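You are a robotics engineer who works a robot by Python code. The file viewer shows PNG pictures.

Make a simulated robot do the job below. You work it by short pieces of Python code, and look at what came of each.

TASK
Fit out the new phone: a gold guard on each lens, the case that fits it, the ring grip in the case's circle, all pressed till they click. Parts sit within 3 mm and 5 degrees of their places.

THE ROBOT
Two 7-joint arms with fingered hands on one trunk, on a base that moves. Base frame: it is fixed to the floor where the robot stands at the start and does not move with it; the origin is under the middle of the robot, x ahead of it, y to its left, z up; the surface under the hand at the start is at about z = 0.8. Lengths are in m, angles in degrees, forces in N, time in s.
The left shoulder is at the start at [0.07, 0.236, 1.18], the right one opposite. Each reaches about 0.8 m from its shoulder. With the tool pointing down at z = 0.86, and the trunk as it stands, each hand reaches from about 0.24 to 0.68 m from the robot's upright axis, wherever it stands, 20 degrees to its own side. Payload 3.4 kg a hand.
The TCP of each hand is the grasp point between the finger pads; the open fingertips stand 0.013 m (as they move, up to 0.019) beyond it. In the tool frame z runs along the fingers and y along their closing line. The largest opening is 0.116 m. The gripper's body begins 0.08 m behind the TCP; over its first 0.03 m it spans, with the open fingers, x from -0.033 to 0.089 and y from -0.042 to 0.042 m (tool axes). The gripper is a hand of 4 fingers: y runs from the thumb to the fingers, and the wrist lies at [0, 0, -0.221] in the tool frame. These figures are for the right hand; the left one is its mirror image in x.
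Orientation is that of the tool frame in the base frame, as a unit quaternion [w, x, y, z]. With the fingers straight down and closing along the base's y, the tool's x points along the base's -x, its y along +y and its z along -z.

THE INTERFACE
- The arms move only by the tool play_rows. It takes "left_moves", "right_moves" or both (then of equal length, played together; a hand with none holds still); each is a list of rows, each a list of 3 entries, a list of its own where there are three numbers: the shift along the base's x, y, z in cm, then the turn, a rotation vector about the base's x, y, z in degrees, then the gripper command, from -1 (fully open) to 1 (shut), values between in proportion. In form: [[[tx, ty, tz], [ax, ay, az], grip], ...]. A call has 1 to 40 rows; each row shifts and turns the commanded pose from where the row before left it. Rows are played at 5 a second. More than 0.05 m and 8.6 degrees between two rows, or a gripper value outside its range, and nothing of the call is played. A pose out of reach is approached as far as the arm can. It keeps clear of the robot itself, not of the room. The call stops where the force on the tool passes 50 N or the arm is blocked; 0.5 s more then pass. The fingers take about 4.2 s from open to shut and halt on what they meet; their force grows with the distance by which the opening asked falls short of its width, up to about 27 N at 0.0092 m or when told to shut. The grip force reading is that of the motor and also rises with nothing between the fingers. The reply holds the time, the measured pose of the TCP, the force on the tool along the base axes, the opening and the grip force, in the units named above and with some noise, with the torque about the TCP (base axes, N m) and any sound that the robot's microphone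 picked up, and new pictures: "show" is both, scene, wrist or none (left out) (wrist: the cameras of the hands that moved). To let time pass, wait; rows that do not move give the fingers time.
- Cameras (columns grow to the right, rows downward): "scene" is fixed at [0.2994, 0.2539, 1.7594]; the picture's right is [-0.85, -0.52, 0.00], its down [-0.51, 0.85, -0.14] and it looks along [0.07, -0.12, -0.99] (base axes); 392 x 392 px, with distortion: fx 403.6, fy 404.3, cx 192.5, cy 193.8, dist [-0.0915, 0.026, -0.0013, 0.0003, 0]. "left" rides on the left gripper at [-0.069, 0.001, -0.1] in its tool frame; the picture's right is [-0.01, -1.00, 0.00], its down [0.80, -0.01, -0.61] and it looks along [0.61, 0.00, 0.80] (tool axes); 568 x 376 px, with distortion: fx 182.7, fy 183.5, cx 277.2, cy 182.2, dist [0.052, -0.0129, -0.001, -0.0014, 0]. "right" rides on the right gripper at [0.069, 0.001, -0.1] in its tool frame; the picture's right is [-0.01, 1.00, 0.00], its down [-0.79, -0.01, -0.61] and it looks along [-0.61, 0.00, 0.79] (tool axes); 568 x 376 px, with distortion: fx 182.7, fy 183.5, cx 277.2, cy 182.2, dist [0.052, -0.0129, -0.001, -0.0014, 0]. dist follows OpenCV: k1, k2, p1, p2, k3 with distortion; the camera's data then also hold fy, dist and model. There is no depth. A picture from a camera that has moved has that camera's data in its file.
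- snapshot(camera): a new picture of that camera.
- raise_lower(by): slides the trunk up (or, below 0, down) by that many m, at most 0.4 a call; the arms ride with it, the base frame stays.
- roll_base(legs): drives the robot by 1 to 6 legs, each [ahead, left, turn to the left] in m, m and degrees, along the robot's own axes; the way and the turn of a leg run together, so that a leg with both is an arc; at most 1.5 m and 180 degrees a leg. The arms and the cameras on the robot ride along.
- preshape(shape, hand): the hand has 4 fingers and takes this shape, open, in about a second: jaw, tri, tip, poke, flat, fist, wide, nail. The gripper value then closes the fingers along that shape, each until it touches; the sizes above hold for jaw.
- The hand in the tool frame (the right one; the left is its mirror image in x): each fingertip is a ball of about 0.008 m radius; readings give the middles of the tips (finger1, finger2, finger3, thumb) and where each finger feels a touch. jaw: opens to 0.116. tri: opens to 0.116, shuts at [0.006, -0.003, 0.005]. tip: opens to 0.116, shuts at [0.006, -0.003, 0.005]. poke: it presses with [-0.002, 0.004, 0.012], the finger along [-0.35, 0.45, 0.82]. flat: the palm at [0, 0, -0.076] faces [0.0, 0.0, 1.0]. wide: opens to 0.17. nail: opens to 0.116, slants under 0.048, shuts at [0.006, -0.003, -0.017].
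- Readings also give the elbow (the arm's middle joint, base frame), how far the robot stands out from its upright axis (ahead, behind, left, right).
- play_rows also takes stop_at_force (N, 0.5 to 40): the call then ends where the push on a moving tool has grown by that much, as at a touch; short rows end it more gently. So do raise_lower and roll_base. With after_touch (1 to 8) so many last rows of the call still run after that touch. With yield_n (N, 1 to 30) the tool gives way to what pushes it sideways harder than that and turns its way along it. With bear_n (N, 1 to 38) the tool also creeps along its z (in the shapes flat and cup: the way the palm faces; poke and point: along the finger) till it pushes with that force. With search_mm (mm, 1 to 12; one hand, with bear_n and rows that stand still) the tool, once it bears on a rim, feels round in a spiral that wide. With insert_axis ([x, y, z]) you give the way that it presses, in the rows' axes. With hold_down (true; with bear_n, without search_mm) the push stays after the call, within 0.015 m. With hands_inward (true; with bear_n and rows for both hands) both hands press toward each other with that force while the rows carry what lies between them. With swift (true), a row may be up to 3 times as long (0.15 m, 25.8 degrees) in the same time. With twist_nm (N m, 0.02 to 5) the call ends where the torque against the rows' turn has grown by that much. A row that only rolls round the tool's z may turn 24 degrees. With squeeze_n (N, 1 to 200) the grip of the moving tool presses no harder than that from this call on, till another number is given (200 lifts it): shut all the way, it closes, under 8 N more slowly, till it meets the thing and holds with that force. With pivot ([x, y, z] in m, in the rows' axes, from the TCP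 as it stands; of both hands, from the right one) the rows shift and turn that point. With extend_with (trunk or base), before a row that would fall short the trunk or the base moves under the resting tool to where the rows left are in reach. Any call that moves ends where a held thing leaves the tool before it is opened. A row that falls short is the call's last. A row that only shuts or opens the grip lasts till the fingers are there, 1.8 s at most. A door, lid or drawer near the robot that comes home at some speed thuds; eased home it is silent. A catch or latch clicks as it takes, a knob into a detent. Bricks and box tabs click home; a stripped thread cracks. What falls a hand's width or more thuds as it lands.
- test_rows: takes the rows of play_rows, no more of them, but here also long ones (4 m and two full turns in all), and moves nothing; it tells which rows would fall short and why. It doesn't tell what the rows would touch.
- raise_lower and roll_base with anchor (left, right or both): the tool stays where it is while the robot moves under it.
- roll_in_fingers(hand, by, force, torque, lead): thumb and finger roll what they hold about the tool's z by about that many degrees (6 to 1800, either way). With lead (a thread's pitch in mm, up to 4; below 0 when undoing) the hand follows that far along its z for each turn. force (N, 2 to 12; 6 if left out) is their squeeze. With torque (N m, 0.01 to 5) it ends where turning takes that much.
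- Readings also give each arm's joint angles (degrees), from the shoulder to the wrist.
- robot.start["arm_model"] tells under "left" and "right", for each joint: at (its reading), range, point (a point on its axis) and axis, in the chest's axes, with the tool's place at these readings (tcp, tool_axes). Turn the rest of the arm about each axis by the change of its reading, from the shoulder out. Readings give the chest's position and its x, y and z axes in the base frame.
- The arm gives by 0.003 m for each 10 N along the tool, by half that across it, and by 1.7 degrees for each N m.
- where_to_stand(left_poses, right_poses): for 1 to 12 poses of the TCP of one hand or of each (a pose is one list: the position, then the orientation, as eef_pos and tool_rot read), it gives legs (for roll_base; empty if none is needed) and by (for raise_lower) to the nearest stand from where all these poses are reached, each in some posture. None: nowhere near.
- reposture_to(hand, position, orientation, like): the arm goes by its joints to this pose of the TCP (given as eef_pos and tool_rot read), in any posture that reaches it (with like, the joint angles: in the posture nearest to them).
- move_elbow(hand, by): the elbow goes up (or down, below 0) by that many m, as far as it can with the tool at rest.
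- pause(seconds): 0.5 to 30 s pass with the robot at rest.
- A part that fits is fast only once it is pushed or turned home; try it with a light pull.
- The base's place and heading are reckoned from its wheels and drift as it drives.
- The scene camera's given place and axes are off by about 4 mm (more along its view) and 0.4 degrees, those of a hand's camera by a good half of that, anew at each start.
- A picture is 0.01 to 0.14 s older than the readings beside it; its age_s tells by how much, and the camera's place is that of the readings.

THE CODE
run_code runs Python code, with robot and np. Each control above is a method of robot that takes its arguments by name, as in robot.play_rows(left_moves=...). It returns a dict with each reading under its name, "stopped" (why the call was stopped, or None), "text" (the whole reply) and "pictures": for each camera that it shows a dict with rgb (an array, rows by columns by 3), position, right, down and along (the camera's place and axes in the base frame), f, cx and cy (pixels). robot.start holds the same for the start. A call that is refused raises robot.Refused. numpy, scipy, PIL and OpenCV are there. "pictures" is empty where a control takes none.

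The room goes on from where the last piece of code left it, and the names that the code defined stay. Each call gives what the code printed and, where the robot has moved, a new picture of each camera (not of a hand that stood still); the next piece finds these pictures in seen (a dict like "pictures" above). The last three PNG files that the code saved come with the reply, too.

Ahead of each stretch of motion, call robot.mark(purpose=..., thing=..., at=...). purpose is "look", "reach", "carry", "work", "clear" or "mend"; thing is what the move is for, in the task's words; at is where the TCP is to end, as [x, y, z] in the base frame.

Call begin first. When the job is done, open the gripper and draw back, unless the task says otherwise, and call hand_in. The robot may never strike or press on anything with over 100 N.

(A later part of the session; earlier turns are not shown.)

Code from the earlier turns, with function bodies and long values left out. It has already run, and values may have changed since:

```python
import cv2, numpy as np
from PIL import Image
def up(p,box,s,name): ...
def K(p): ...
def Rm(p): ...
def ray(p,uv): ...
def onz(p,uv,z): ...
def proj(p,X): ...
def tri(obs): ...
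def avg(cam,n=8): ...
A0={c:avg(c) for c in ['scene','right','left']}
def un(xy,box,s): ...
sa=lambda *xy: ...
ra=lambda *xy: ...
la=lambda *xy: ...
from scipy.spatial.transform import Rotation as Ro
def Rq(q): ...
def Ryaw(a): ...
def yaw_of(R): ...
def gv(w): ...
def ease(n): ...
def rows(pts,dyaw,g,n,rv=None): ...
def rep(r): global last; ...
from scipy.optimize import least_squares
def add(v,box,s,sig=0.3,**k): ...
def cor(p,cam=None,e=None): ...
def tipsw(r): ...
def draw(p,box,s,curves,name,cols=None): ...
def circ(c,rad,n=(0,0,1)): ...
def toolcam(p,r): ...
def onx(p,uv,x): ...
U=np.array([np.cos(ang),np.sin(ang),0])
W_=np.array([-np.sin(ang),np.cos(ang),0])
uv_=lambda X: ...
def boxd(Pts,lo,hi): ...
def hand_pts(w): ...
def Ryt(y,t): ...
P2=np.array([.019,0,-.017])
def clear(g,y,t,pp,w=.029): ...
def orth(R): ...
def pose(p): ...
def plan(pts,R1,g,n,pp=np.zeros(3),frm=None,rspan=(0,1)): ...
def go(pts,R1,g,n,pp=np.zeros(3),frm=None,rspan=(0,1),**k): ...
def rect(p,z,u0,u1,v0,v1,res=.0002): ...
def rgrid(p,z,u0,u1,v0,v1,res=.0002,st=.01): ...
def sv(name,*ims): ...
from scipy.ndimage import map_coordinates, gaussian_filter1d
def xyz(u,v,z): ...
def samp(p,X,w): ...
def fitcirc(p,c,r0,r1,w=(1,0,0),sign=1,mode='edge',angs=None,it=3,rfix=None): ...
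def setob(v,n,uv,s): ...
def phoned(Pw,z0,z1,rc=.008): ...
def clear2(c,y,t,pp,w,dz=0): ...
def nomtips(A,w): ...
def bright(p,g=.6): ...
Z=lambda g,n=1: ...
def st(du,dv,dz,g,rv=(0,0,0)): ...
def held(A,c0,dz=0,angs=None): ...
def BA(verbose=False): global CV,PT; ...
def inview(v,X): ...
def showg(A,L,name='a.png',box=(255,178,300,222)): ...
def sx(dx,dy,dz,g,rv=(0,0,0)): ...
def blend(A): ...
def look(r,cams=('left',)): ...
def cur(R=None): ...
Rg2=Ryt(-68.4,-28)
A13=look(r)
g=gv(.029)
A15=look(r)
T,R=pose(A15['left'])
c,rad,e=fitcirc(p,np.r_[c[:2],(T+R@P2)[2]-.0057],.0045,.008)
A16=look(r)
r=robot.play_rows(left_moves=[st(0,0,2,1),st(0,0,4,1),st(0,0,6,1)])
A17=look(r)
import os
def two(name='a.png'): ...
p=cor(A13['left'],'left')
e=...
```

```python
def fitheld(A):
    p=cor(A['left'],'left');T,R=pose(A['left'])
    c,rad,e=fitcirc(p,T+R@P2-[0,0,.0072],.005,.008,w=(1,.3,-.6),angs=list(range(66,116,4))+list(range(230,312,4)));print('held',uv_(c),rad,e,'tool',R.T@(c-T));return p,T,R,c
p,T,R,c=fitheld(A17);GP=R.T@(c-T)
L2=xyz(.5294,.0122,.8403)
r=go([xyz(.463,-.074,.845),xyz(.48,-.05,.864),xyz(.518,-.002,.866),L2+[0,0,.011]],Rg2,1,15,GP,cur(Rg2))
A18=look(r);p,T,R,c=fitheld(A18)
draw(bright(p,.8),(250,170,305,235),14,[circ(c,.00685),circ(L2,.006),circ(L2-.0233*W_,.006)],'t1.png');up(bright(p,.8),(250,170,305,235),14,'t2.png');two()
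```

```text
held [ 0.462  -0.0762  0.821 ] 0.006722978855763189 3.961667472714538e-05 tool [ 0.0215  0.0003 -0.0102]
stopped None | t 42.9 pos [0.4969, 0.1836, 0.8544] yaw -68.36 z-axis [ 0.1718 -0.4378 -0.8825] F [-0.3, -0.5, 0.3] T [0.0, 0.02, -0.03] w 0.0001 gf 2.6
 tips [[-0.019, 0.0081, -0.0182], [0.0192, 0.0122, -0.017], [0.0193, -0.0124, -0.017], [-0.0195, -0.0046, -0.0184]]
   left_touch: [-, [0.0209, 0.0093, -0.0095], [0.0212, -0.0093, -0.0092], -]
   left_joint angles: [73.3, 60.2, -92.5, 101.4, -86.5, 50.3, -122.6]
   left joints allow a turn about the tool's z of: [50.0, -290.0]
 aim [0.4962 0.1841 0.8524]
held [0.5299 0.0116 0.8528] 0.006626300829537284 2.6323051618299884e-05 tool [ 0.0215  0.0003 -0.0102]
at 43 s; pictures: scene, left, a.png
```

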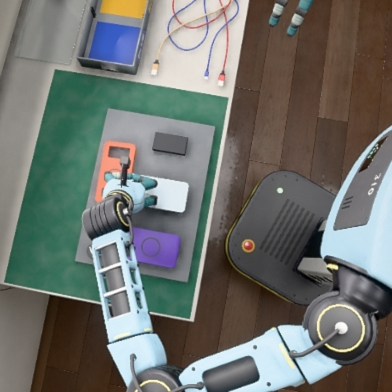

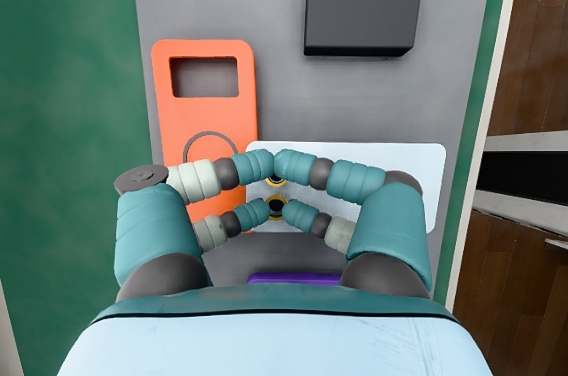

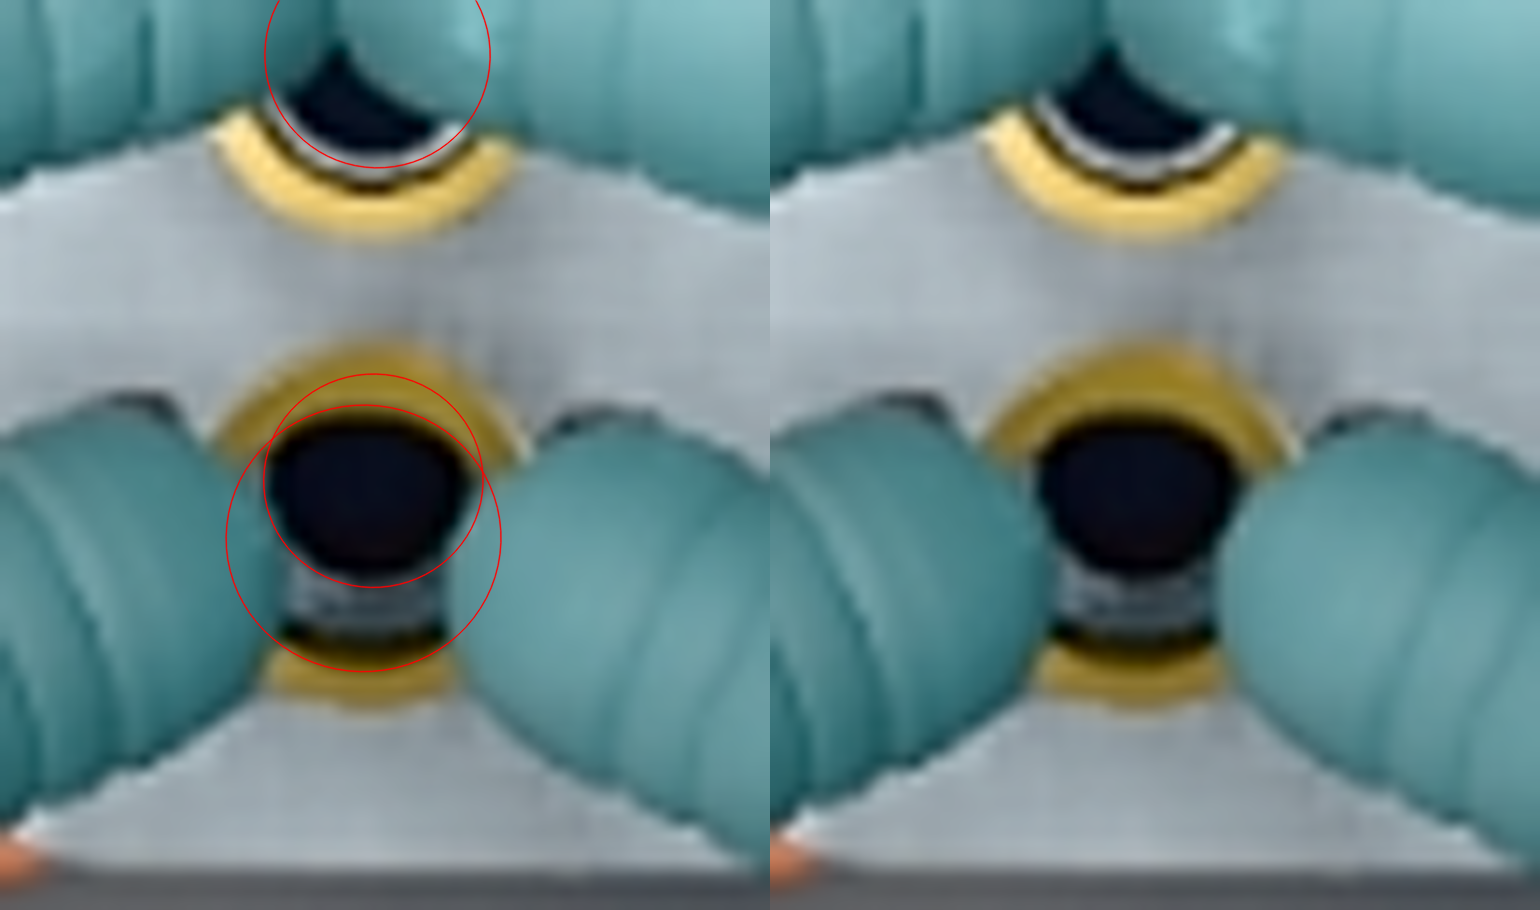

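```python
def prof(A):
    p=cor(A['left'],'left');T,R=pose(A['left']);c=T+R@GP;s=np.linspace(-.012,.012,241)
    I=np.mean([samp(p,c+U*d+s[:,None]*W_,(.3,.59,.11)) for d in(-.0007,0,.0007)],0);G=np.gradient(I)
    a=s[35:65][G[35:65].argmin()];b=s[175:205][G[175:205].argmax()];return a,b,b-a
for A in(A15,A16,A17,A18): print(np.array(prof(A)))
fitheld(A16)
Rg2b=Ryt(-68.4,-24.5)
r=go([xyz(.5297,.0121,.8462)],Rg2b,1,4,GP,(c-Rg2@GP,Rg2),stop_at_force=2)
A19=look(r);p,T,R,c=fitheld(A19);print(prof(A19))
draw(bright(p,.8),(250,170,305,235),14,[circ(c,.00685),circ(c-[0,0,.006],.0053),circ(c-[0,0,.006]-.0233*W_,.006)],'t1.png');up(bright(p,.8),(250,170,305,235),14,'t2.png');two()
```

```text
[-0.006   0.0076  0.0136]
[-0.0066  0.007   0.0136]
[-0.0067  0.0068  0.0135]
[-0.0066  0.0067  0.0133]
held [ 0.4629 -0.0759  0.8107] 0.006832549417976768 4.42656535134347e-05 tool [ 0.0217  0.     -0.0103]
stopped None | t 44.8 pos [0.4951, 0.1843, 0.8461] yaw -68.38 z-axis [ 0.1538 -0.3858 -0.9097] F [-0.1, 0.2, 0.5] T [-0.02, 0.01, -0.02] w 0.0 gf 2.9
 tips [[-0.019, 0.0081, -0.0182], [0.0192, 0.0122, -0.017], [0.0193, -0.0124, -0.017], [-0.0195, -0.0046, -0.0184]]
   left_touch: [-, [0.0211, 0.0086, -0.009], [0.0208, -0.0082, -0.009], -]
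   left_joint angles: [74.1, 58.2, -93.7, 100.9, -90.0, 52.7, -119.1]
   left joints allow a turn about the tool's z of: [50.0, -290.0]
 aim [0.4965 0.184  0.8459]
held [0.5285 0.0124 0.8461] 0.0065969070887839576 5.515277856957615e-05 tool [ 0.0214  0.0004 -0.0102]
(np.float64(-0.0067), np.float64(0.006600000000000002), np.float64(0.013300000000000003))
at 45 s; pictures: scene, left, a.png
```

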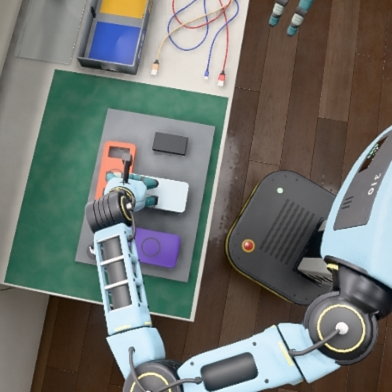

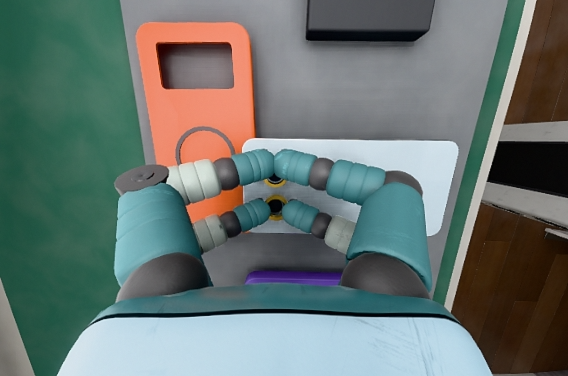

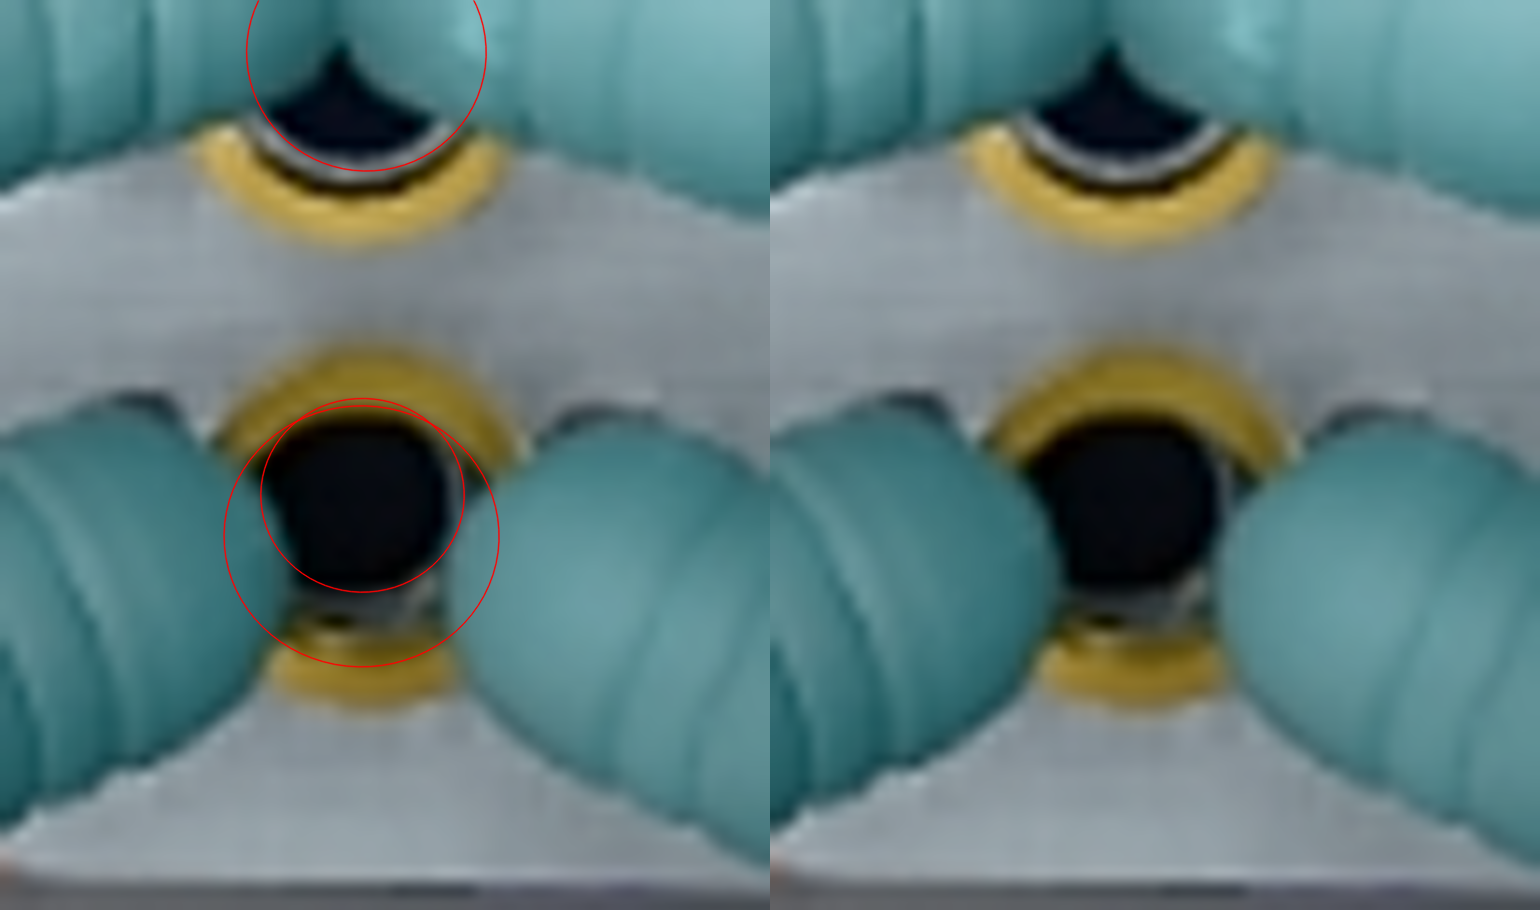

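```python
r=robot.play_rows(left_moves=[st(.8,.3,-.5,1),st(.1,0,-.8,1)]+[st(0,0,-1,1)]*5,stop_at_force=3);rep(r)
A20=look(r);p,T,R,c=fitheld(A20)
up(bright(p,.7),(250,170,305,235),14,'a.png')
```

```text
stopped stopped in row 7 (left hand): the force on the tool changed by as much as was asked; the commanded pose now lies on the row's line, as far along as the tool got | t 46.8 pos [0.4975, 0.184, 0.8417] yaw -68.37 z-axis [ 0.1534 -0.3833 -0.9108] F [-0.5, -0.1, -0.2] T [0.03, -0.02, -0.02] w 0.0002 gf 3.1
 tips [[-0.019, 0.0081, -0.0182], [0.0192, 0.0111, -0.0172], [0.0193, -0.0124, -0.017], [-0.0194, -0.0061, -0.0183]]
   left_touch: [-, [0.0211, 0.0089, -0.0087], [0.0205, -0.0086, -0.0095], -]
   left_joint angles: [73.8, 57.8, -93.7, 100.3, -90.0, 52.5, -119.4]
   left joints allow a turn about the tool's z of: [50.0, -290.0]
   heard: snap
   stopped in row 7 (left hand): the force on the tool changed by as much as was asked; the commanded pose now lies on the row's line, as far along as the tool got
held [0.5309 0.0121 0.8423] 0.006411082590416875 0.0001555560607736507 tool [ 0.0215  0.0008 -0.0102]
at 47 s; pictures: scene, left, a.png
```

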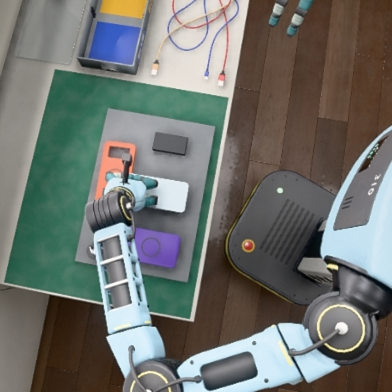

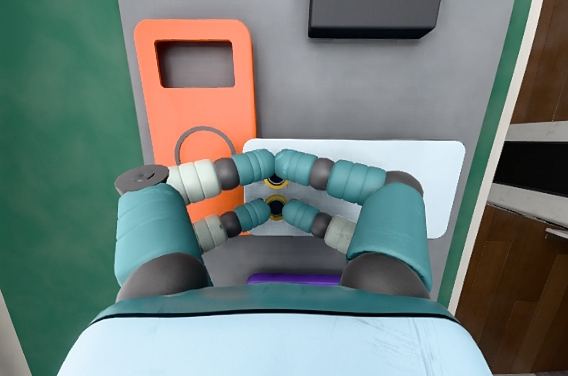

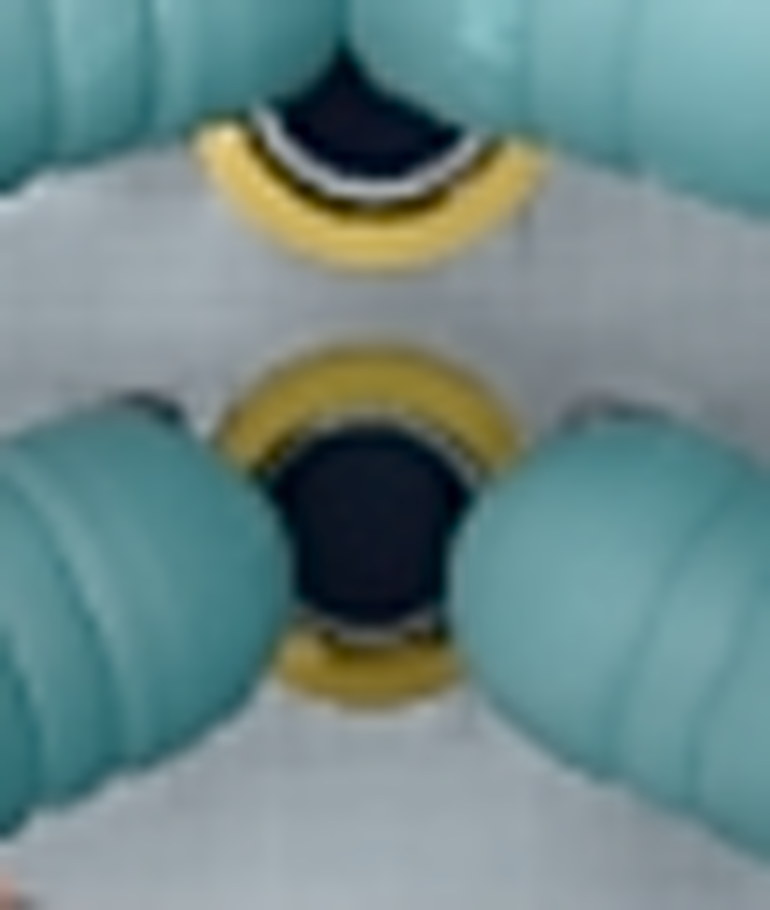

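```python
robot.mark(purpose='work',thing='second gold guard',at=list(np.array(r['left_eef_pos'])-[0,0,.001]))
r=robot.play_rows(left_moves=[sx(0,0,-1.1,1)]*2+Z(1,1),stop_at_force=7);rep(r)
r=robot.play_rows(left_moves=[sx(0,0,1.1,1)]*3+Z(1,2));rep(r)
A21=look(r);p=cor(A21['left'],'left')
up(bright(p,.7),(250,170,305,235),14,'a.png')
sv('b.png',rgrid(cor(A19['left'],'left'),.8208,.52,.64,-.13,.06,.0002,.01),rgrid(cor(A0['scene'],'scene'),.8208,.52,.64,-.13,.06,.0002,.01))
sv('c.png',rgrid(cor(A19['left'],'left'),.8375,.39,.57,-.05,.05,.00015,.01))
```

```text
stopped None | t 47.5 pos [0.498, 0.1837, 0.8416] yaw -68.34 z-axis [ 0.1565 -0.3852 -0.9095] F [-1.0, 0.1, 5.5] T [0.12, 0.01, 0.03] w 0.0001 gf 3.4
 tips [[-0.019, 0.0071, -0.0184], [0.0192, 0.0111, -0.0172], [0.0193, -0.0124, -0.017], [-0.0194, -0.0061, -0.0183]]
   left_touch: [-, [0.0209, 0.0091, -0.0085], [0.0213, -0.009, -0.0085], -]
   left_joint angles: [73.7, 57.6, -93.7, 100.0, -90.0, 52.5, -119.6]
   left joints allow a turn about the tool's z of: [50.0, -290.0]
stopped None | t 48.6 pos [0.4978, 0.1845, 0.8419] yaw -68.38 z-axis [ 0.1538 -0.3858 -0.9097] F [0.4, -0.6, -0.9] T [0.0, 0.0, -0.01] w 0.0001 gf 3.0
 tips [[-0.019, 0.0071, -0.0184], [0.0187, 0.0115, -0.0172], [0.0193, -0.0124, -0.017], [-0.0194, -0.0061, -0.0183]]
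   left_mean force: [0.18, 0.0, 0.17]
   left_touch: [-, [0.0206, 0.008, -0.0089], [0.0208, -0.0083, -0.0094], -]
   left_joint angles: [73.7, 57.9, -93.6, 100.3, -90.0, 52.6, -119.6]
   left joints allow a turn about the tool's z of: [50.0, -290.0]
at 49 s; pictures: scene, a.png, b.png, c.png
```

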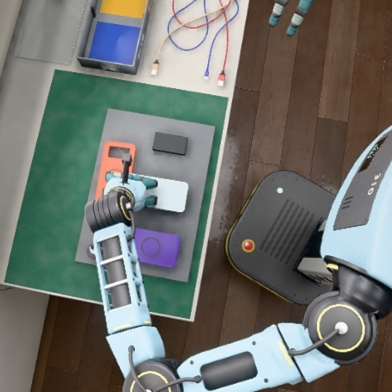

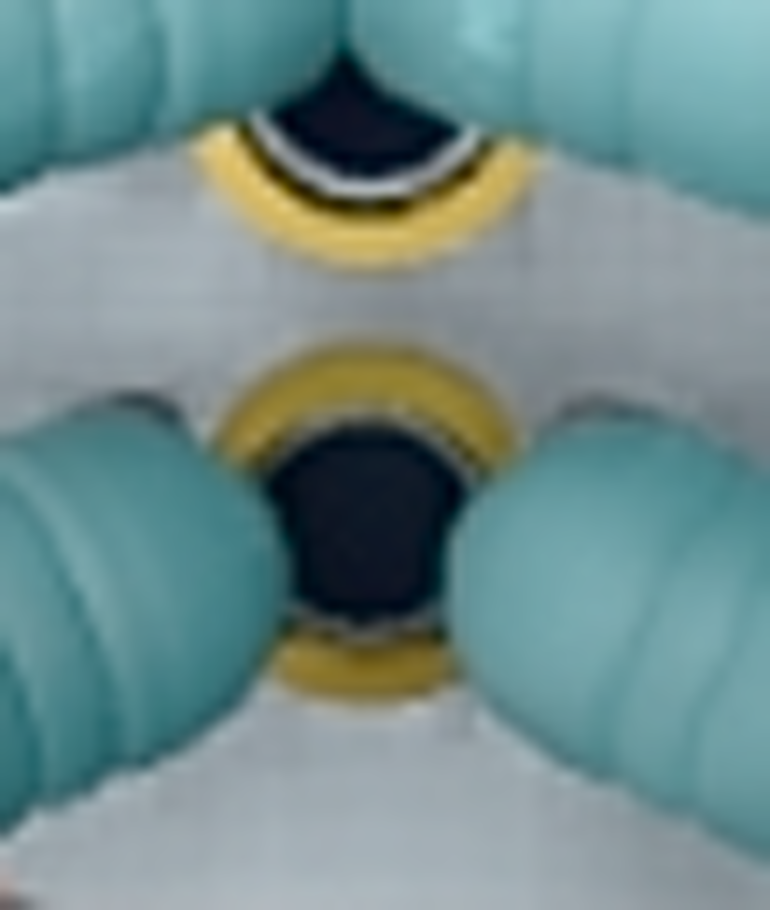

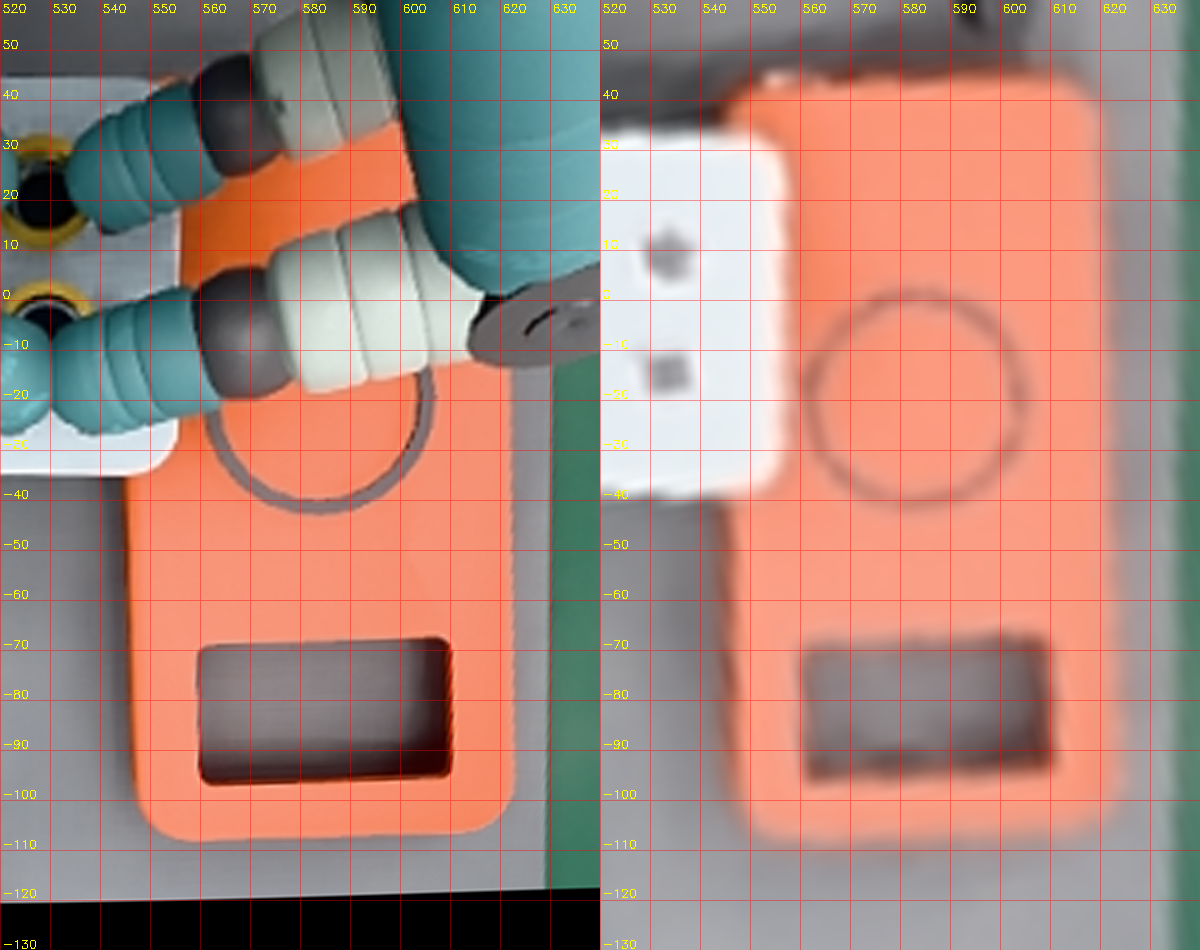

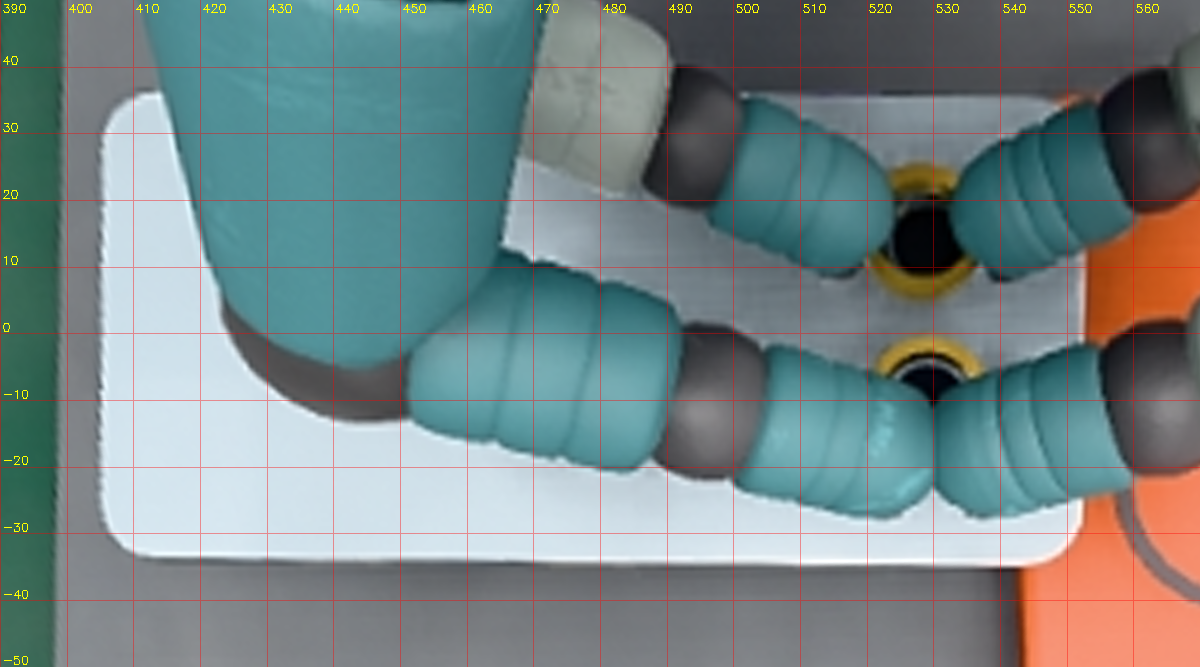

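```python
r=robot.play_rows(left_moves=[sx(0,0,1.3,1)]+Z(1,3));rep(r)
A22=look(r);up(bright(A22['left'],.7),(250,170,305,235),14,'a.png')
Rc=Ryaw(-68.4+1.8);TC=xyz(.5838,-.068,.872)
Rp=Ryaw(21.1)
for T_,R_ in[(TC-[0,0,.05],Rc),(TC+.02*U-[0,0,.04],Rc),(xyz(.5155,.001,.84),Rp)]:
    print(robot.test_rows(left_moves=plan([T_],R_,gv(.09),14,frm=cur())[0])['text'])
```

```text
stopped None | t 49.5 pos [0.4966, 0.1859, 0.8432] yaw -68.38 z-axis [ 0.1538 -0.3858 -0.9097] F [0.5, -0.6, -1.5] T [-0.01, 0.01, -0.02] w 0.0001 gf 3.2
 tips [[-0.019, 0.0071, -0.0184], [0.0187, 0.0115, -0.0172], [0.0193, -0.0124, -0.017], [-0.0194, -0.0061, -0.0183]]
   left_mean force: [-0.08, 0.13, -1.35]
   left_touch: [-, [0.0208, 0.0094, -0.0084], [0.0219, -0.0089, -0.0081], -]
   left_joint angles: [73.8, 58.1, -93.5, 100.5, -89.9, 52.6, -119.6]
   left joints allow a turn about the tool's z of: [50.0, -290.0]
every row is in reach
left fingertips at the last pose, as now bent (base frame): [[0.582, 0.136, 0.841], [0.572, 0.172, 0.84], [0.549, 0.163, 0.84], [0.57, 0.13, 0.841]]
every row is in reach
left fingertips at the last pose, as now bent (base frame): [[0.6, 0.143, 0.851], [0.59, 0.179, 0.85], [0.568, 0.17, 0.85], [0.588, 0.137, 0.851]]
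every row is in reach
left fingertips at the last pose, as now bent (base frame): [[0.494, 0.202, 0.859], [0.457, 0.193, 0.858], [0.465, 0.171, 0.858], [0.499, 0.19, 0.859]]
at 50 s; pictures: scene, a.png
```

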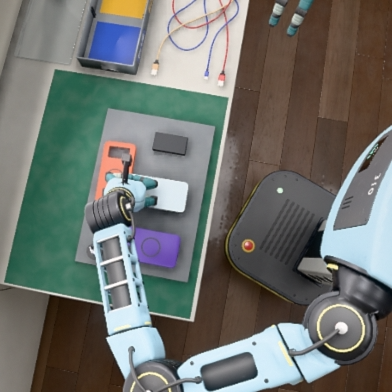

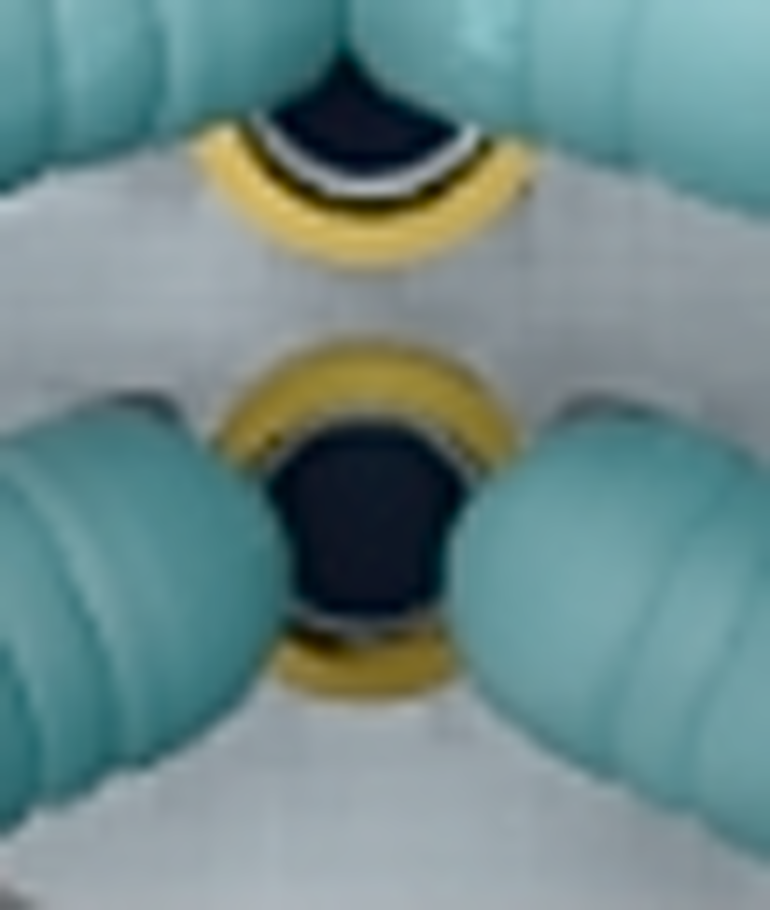

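```python
robot.mark(purpose='clear',thing='second gold guard',at=list(np.array(r['left_eef_pos'])+[0,0,.02]))
r=robot.play_rows(left_moves=[sx(0,0,-1.3,1)]+Z(gv(.024),1),squeeze_n=200);rep(r)
robot.mark(purpose='reach',thing='orange case',at=list(TC-[0,0,.05]))
T0=np.array(r['left_eef_pos'])
r=go([T0+[0.001,-.002,.018],xyz(.555,-.032,.876),TC],Rc,[gv(.024)]*2+[gv(.09)]*10,12,frm=cur(),rspan=(.1,1))
r=robot.preshape(shape='jaw',hand='left');rep(r)
A23=look(r,('left','scene'));p=cor(A23['left'],'left')
sv('b.png',rgrid(p,.8208,.50,.66,-.13,.06,.0002,.01))
```

```text
stopped None | t 50.7 pos [0.497, 0.1853, 0.8423] yaw -68.38 z-axis [ 0.1538 -0.3858 -0.9097] F [0.8, -0.4, -0.3] T [0.01, -0.03, -0.02] w 0.0242 gf 0.0
 tips [[-0.0191, 0.0201, -0.0182], [0.0195, 0.0195, -0.0181], [0.02, -0.0202, -0.0172], [-0.0191, -0.0201, -0.019]]
   left_joint angles: [73.7, 57.9, -93.6, 100.3, -90.0, 52.6, -119.5]
   left joints allow a turn about the tool's z of: [50.0, -290.0]
stopped None | t 53.8 pos [0.5675, 0.1503, 0.8716] yaw -66.84 z-axis [-0.0028 -0.0006 -1.    ] F [0.5, -0.2, 0.0] T [-0.01, -0.05, -0.02] w 0.0902 gf 0.1
 tips [[-0.0192, 0.0527, 0.0052], [0.0194, 0.0527, 0.0054], [0.0195, -0.0529, 0.0051], [-0.0191, -0.0531, 0.0048]]
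   left_joint angles: [83.8, 26.2, -96.0, 68.2, -91.9, 79.7, -114.3]
   left joints allow a turn about the tool's z of: [50.0, -280.0]
 aim [0.5678 0.1517 0.872 ]
stopped None | t 54.7 pos [0.5677, 0.1503, 0.8716] yaw -66.74 z-axis [-0.0011 -0.0017 -1.    ] F [-0.6, 0.4, -0.2] T [0.02, 0.01, 0.03] w 0.1157 gf 0.0
 tips [[-0.0185, 0.0652, 0.0042], [0.0194, 0.0661, 0.0045], [0.019, -0.0655, 0.0051], [-0.019, -0.0659, 0.005]]
   left_joint angles: [83.8, 26.3, -96.0, 68.3, -91.9, 79.6, -114.3]
at 55 s; pictures: scene, left, b.png
```

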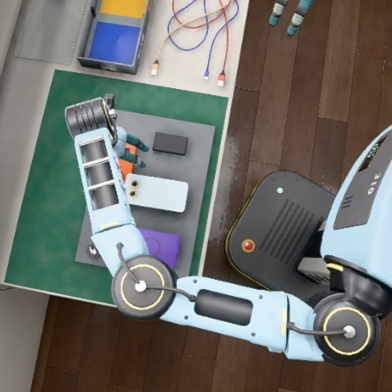

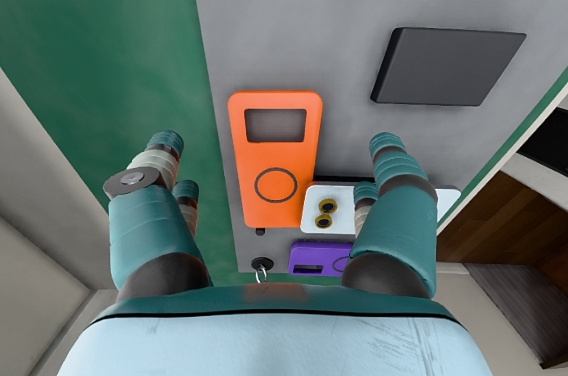

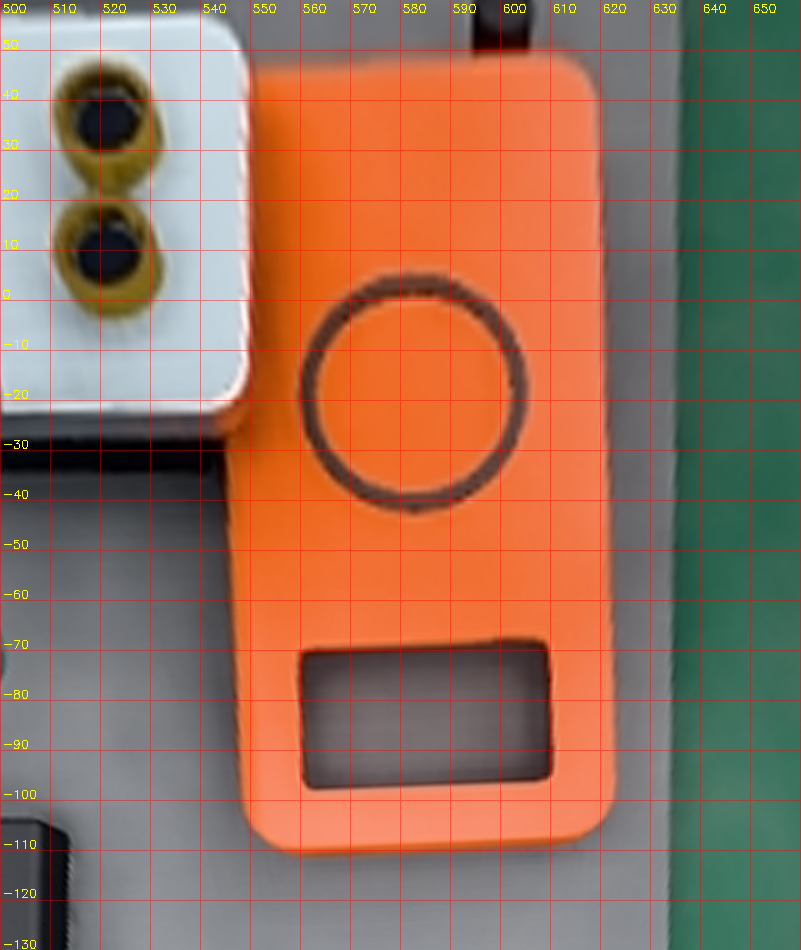

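```python
def rrect(L,W,rc,cx=0,step=.002,corners=True):
    P=[];N=[]
    for x in np.arange(-L/2+rc+.001,L/2-rc,step):
        P+=[[cx+x,W/2],[cx+x,-W/2]];N+=[[0,1],[0,-1]]
    for y in np.arange(-W/2+rc+.001,W/2-rc,step):
        P+=[[cx+L/2,y],[cx-L/2,y]];N+=[[1,0],[-1,0]]
    return np.c_[P,np.zeros(len(P))],np.c_[N,np.zeros(len(N))]
def outline(L,W,rc,cx=0,z=0):
    o=[]
    for k,(a,b) in enumerate([(1,1),(-1,1),(-1,-1),(1,-1)]):
        for t in np.radians(np.linspace(90*k,90*k+90,10)): o.append([cx+a*(L/2-rc)+rc*np.cos(t),b*(W/2-rc)+rc*np.sin(t),z])
    o=np.array(o+[o[0]]);return np.concatenate([np.linspace(o[i],o[i+1],12) for i in range(len(o)-1)])
def Robj(x): return Ro.from_euler('ZYX',x[3:6],degrees=True).as_matrix()
def toW(x,P): return np.array(x[:3])+P@Robj(x).T
def edges(p,x,P,N,w,sign,rng,mode='edge',thr=15,ok=None):
    s=np.linspace(-rng,rng,61);X=toW(x,P[:,None]+N[:,None]*s[None,:,None]);I=samp(p,X,w)
    G=np.gradient(I,axis=1) if mode=='edge' else gaussian_filter1d(I,.0008/(s[1]-s[0]),axis=1)
    G=np.abs(G) if sign==0 else sign*G
    k=G.argmax(1);uv=proj(p,X[np.arange(len(P)),k]);H,Wd=p['rgb'].shape[:2]
    m=(k>1)&(k<59)&(np.ptp(I,axis=1)>thr)&(uv[:,0]>2)&(uv[:,0]<Wd-3)&(uv[:,1]>2)&(uv[:,1]<H-3)
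    if ok is not None: m&=ok(np.stack([samp(p,X[:,0],e) for e in np.eye(3)],1),np.stack([samp(p,X[:,-1],e) for e in np.eye(3)],1))
    return m,uv
def onplane(p,uv,x):
    R=Robj(x);d=ray(p,uv)@R;o=(p['position']-x[:3])@R;return o+d*(-o[2]/d[:,2])[:,None]
org=lambda c:(c[:,0]-c[:,2]>50)&(c[:,0]-c[:,1]>40)
teal=lambda c:(c[:,1]-c[:,0]>22)&(c[:,2]-c[:,0]>22)&(c[:,0]<.75*c[:,1])
# case: x = centre xyz, yaw, pitch, roll, L, W, window centre, window L, window W, circle x, circle r
xc=np.r_[xyz(.5835,-.0313,.8218),-66.6,1.5,0,.1525,.075,.051,.028,.050,-.011,.0213]
def casedata(p,x,rng):
    out=[]
    P,N=rrect(x[6],x[7],.012);m,uv=edges(p,x,P,N,(1,0,0),-1,rng,ok=lambda a,b:org(a)&~teal(b)&~org(b)&(b.min(1)<185))
    m&=(((p['position']-toW(x,P))@Robj(x))*N).sum(1)<0.04*(p['position'][2]-x[2]);out.append(('o',N[m],uv[m]))
    P,N=rrect(x[9],x[10],.003,x[8]);m,uv=edges(p,x,P,N,(1,0,0),1,rng,ok=lambda a,b:org(b)&~teal(a));out.append(('w',N[m],uv[m]))
    t=np.radians(np.arange(0,360,6));N=np.c_[np.cos(t),np.sin(t),0*t];m,uv=edges(p,x,N*x[12]+[x[11],0,0],N,(1,.5,0),-1,rng+.002,'ridge',ok=lambda a,b:org(a)&org(b));out.append(('c',N[m],uv[m]))
    return [o for o in out if len(o[1])]
def caseres(p,x,D):
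    o=[]
    for k,N,uv in D:
        Q=onplane(p,uv,x)
        if k=='o': o.append((Q*N).sum(1)-np.abs(N[:,:2])@x[6:8]/2)
        if k=='w': o.append(((Q-[x[8],0,0])*N).sum(1)-np.abs(N[:,:2])@x[9:11]/2)
        if k=='c': o.append(np.hypot(Q[:,0]-x[11],Q[:,1])-x[12])
    return np.concatenate(o)/(np.linalg.norm(p['position']-x[:3])/p['f'])
def fitobj(ps,x,free,data,resf,rngs=(.004,.003,.0025)):
    x=x.copy();free=list(free);sc=np.array([1 if 3<=i<6 else .001 for i in free])
    for rng in rngs:
        Ds=[data(p,x,rng) for p in ps]
        def f(y):
            z=x.copy();z[free]=y;return np.concatenate([resf(p,z,D) for p,D in zip(ps,Ds)])
        s=least_squares(f,x[free],x_scale=sc,loss='cauchy',f_scale=.3);x[free]=s.x
    print('n',len(s.fun),'med px %.2f'%np.median(np.abs(s.fun)),'uvz',uv_(x[:3]),'ypr',x[3:6],'dims',x[6:]);return x
pS=cor(A0['scene'],'scene');p19=cor(A19['left'],'left');p23=cor(A23['left'],'left')
x1=fitobj([p23],xc,[0,1,3,4,5,6,7,8,9,10,11,12],casedata,caseres)
x2=fitobj([p23,p19,CV['l14'],CV['l1'],CV['l8'],CV['s0']],x1,range(13),casedata,caseres)
def casecurves(x,h=.012): return [toW(x,outline(x[6],x[7],.011)),toW(x,outline(x[9],x[10],.001,x[8])),toW(x,circ([x[11],0,0],x[12])),toW(x,outline(x[6],x[7],.011,z=-h))]
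draw(p23,(215,80,345,240),7,casecurves(x1),'a.png',[(0,0,255)]*4)
draw(CV['l8'],(95,50,265,245),6,casecurves(x2),'b.png',[(0,0,255)]*4)
```

```text
Traceback (most recent call last):
  File "code41", line 47, in fitobj
    Ds=[data(p,x,rng) for p in ps]
        ~~~~^^^^^^^^^
  File "code41", line 31, in casedata
    P,N=rrect(x[6],x[7],.012);m,uv=edges(p,x,P,N,(1,0,0),-1,rng,ok=lambda a,b:org(a)&~teal(b)&~org(b)&(b.min(1)<185))
                                   ~~~~~^^^^^^^^^^^^^^^^^^^^^^^^^^^^^^^^^^^^^^^^^^^^^^^^^^^^^^^^^^^^^^^^^^^^^^^^^^^^^
  File "code41", line 16, in edges
    s=np.linspace(-rng,rng,61);X=toW(x,P[:,None]+N[:,None]*s[None,:,None]);I=samp(p,X,w)
                                 ~~~^^^^^^^^^^^^^^^^^^^^^^^^^^^^^^^^^^^^^^
  File "code41", line 14, in toW
    def toW(x,P): return np.array(x[:3])+P@Robj(x).T
                                         ~^~~~~~~~~~
ValueError: matmul: Input operand 1 has a mismatch in its core dimension 0, with gufunc signature (n?,k),(k,m?)->(n?,m?) (size 3 is different from 2)
at 55 s; pictures: none, as the robot has not moved
```

```python
def fitobj(ps,x,free,data,resf,rngs=(.004,.003,.0025)):
    x=x.copy();x0=x.copy();free=list(free);sc=np.array([1 if 3<=i<6 else .001 for i in free])
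    for it,rng in enumerate(rngs):
        Ds=[data(p,x,rng) for p in ps];wt=[np.linalg.norm(p['position']-x[:3]) for p in ps]
        def f(y):
            z=x.copy();z[free]=y;return np.concatenate([resf(p,z,D)*np.linalg.norm(p['position']-z[:3])/w for p,D,w in zip(ps,Ds,wt)]+[(y-x0[free])/sc*.02])
        s=least_squares(f,x[free],x_scale=sc,loss='soft_l1' if it==0 else 'cauchy',f_scale=.4);x[free]=s.x
    print('n',[[len(d[1]) for d in D] for D in Ds],'med px %.2f'%np.median(np.abs(s.fun)),'uvz',uv_(x[:3]),'ypr',x[3:6],'dims',x[6:]);return x
x1=fitobj([p23],xc,[0,1,3,4,5,6,7,8,9,10,11,12],casedata,caseres)
x2=fitobj([p23,p19,CV['l14'],CV['l1'],CV['l8'],CV['s0']],x1,range(13),casedata,caseres)
def casecurves(x,h=.012): return [toW(x,outline(x[6],x[7],.011)),toW(x,outline(x[9],x[10],.001,x[8])),toW(x,circ([x[11],0,0],x[12])),toW(x,outline(x[6],x[7],.011,z=-h))]
draw(p23,(215,80,345,240),7,casecurves(x1),'a.png',[(0,0,255)]*4)
draw(CV['l8'],(95,50,265,245),6,casecurves(x2),'b.png',[(0,0,255)]*4)
```

```text
n [[127, 66, 60]] med px 0.09 uvz [ 0.583  -0.0328  0.8218] ypr [-66.2307   2.2955   1.5284] dims [ 0.1519  0.0756  0.0499  0.028   0.0507 -0.0128  0.0209]
n [[125, 66, 60], [66, 66, 32], [27, 36, 21], [47, 66, 34], [64, 66, 22], [89, 66, 60]] med px 0.14 uvz [ 0.5831 -0.033   0.8223] ypr [-66.2158   2.405    1.0839] dims [ 0.1507  0.0754  0.0496  0.0286  0.0506 -0.0125  0.0208]
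at 55 s; pictures: a.png, b.png
```

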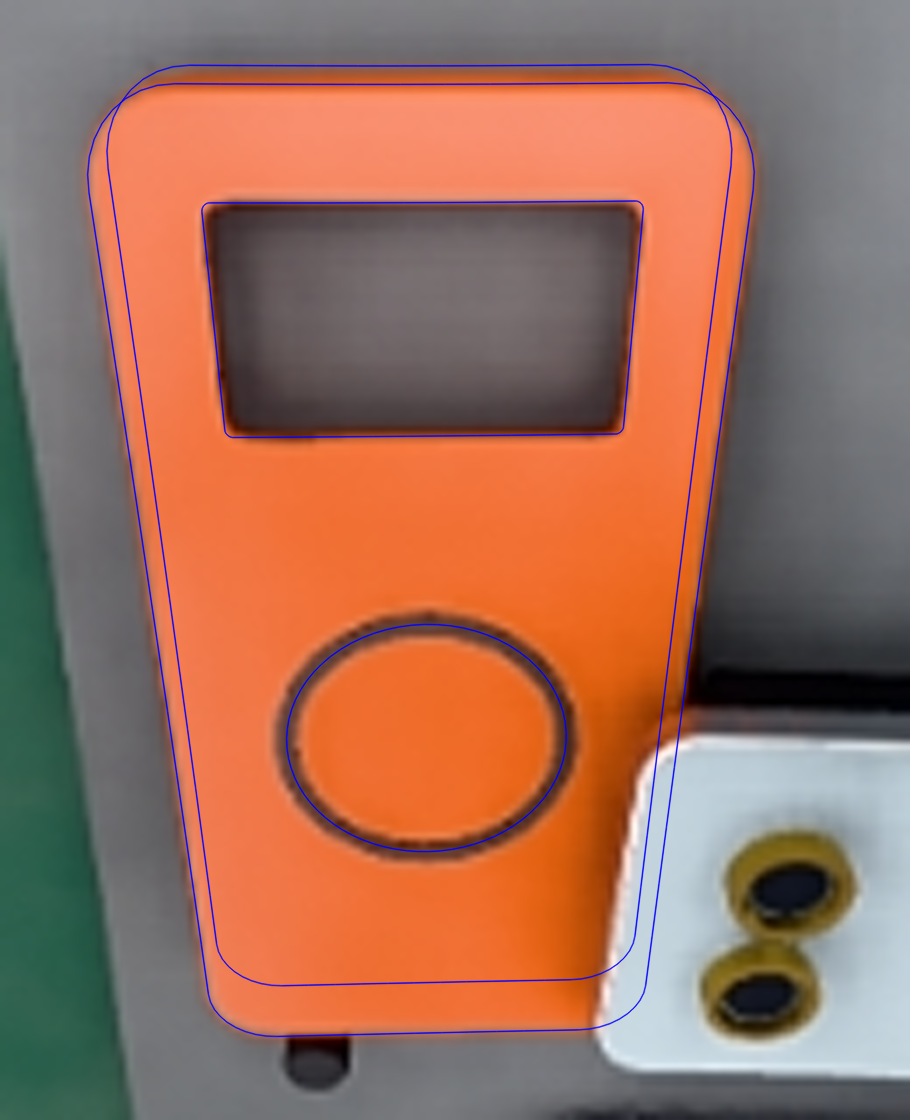

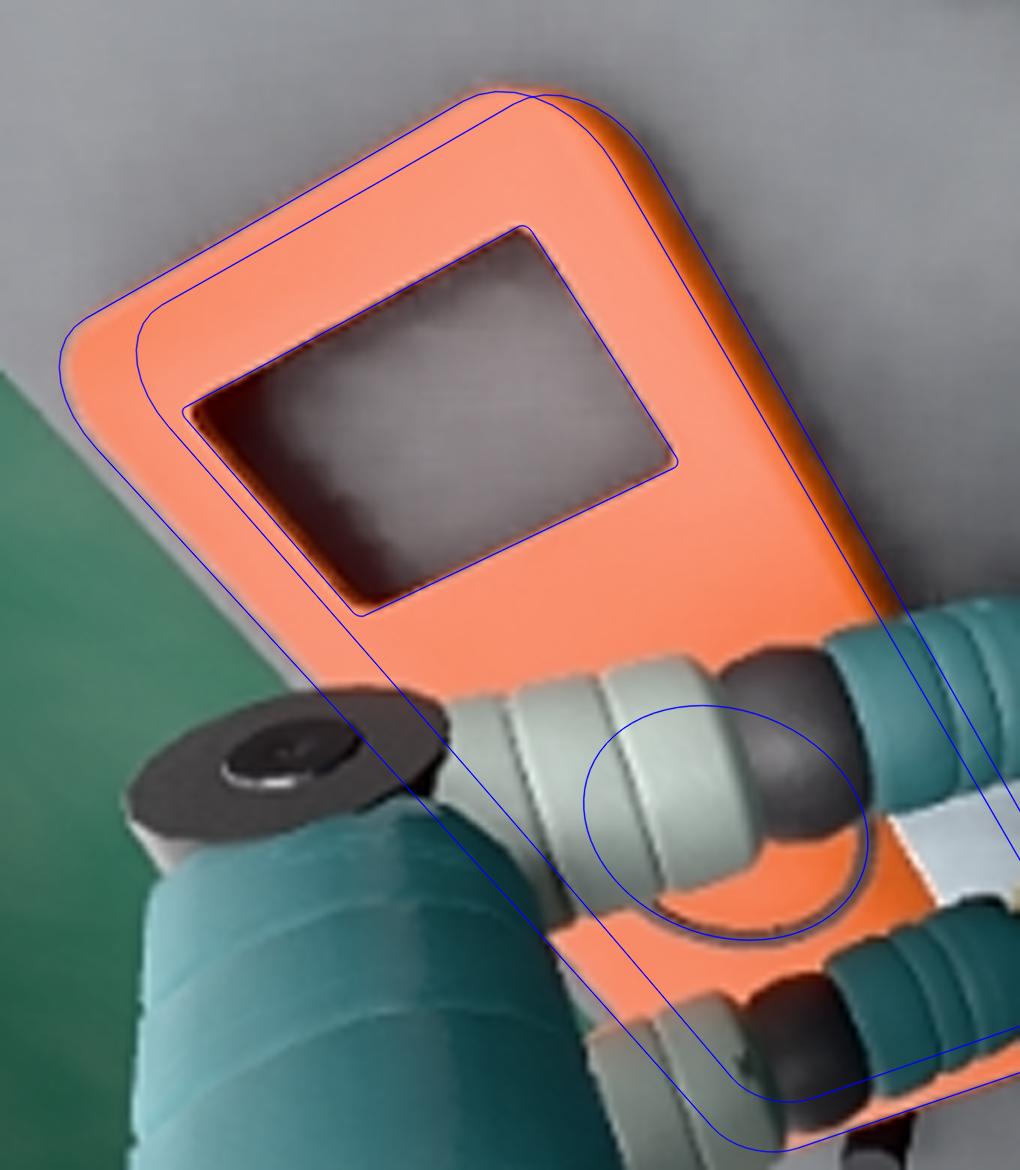

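```python
Rc=Ryaw(-66.2)
r=go([xyz(.5843,-.068,.85),xyz(.5843,-.068,.8245)],Rc,gv(.088),9,frm=cur(),stop_at_force=3)
if not r['stopped']:
    r=robot.play_rows(left_moves=[sx(0,0,-1.3,gv(.088))]*4,stop_at_force=2);rep(r)
A24=look(r);p=cor(A24['left'],'left')
x3=fitobj([p],x1,range(6),casedata,caseres)
T,R=pose(A24['left']);print(R.T@(x3[:3]-T))
draw(p,(150,80,410,280),5,casecurves(x3,.0104),'a.png',[(0,0,255)]*4)
```

```text
stopped None | t 57.4 pos [0.5681, 0.151, 0.8254] yaw -66.17 z-axis [-0.0039 -0.0023 -1.    ] F [-0.2, 0.3, -0.8] T [0.0, 0.0, 0.0] w 0.0887 gf 0.1
 tips [[-0.0188, 0.0507, 0.0053], [0.0186, 0.0518, 0.0049], [0.0192, -0.0521, 0.0052], [-0.0192, -0.0522, 0.0048]]
   left_joint angles: [79.2, 24.1, -97.4, 63.8, -93.7, 75.1, -115.5]
   left joints allow a turn about the tool's z of: [50.0, -290.0]
 aim [0.5683 0.1519 0.8245]
stopped None | t 59.3 pos [0.5679, 0.1526, 0.8195] yaw -66.17 z-axis [-0.0039 -0.0023 -1.    ] F [0.4, -1.0, 1.4] T [0.02, 0.0, -0.02] w 0.0878 gf 0.1
 tips [[-0.0189, 0.0518, 0.0043], [0.0186, 0.0518, 0.0049], [0.0192, -0.0521, 0.0052], [-0.0192, -0.0522, 0.0048]]
   left_touch: [-, [0.0188, 0.0524, 0.0125], -, -]
   left_joint angles: [78.7, 24.1, -97.6, 63.5, -93.9, 74.5, -115.7]
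   left joints allow a turn about the tool's z of: [50.0, -290.0]
n [[129, 66, 60]] med px 0.18 uvz [ 0.5835 -0.0329  0.8216] ypr [-66.1432   2.4486   0.5705] dims [ 0.1519  0.0756  0.0499  0.028   0.0507 -0.0128  0.0209]
[ 0.0344  0.0004 -0.0018]
at 59 s; pictures: scene, left, a.png
```

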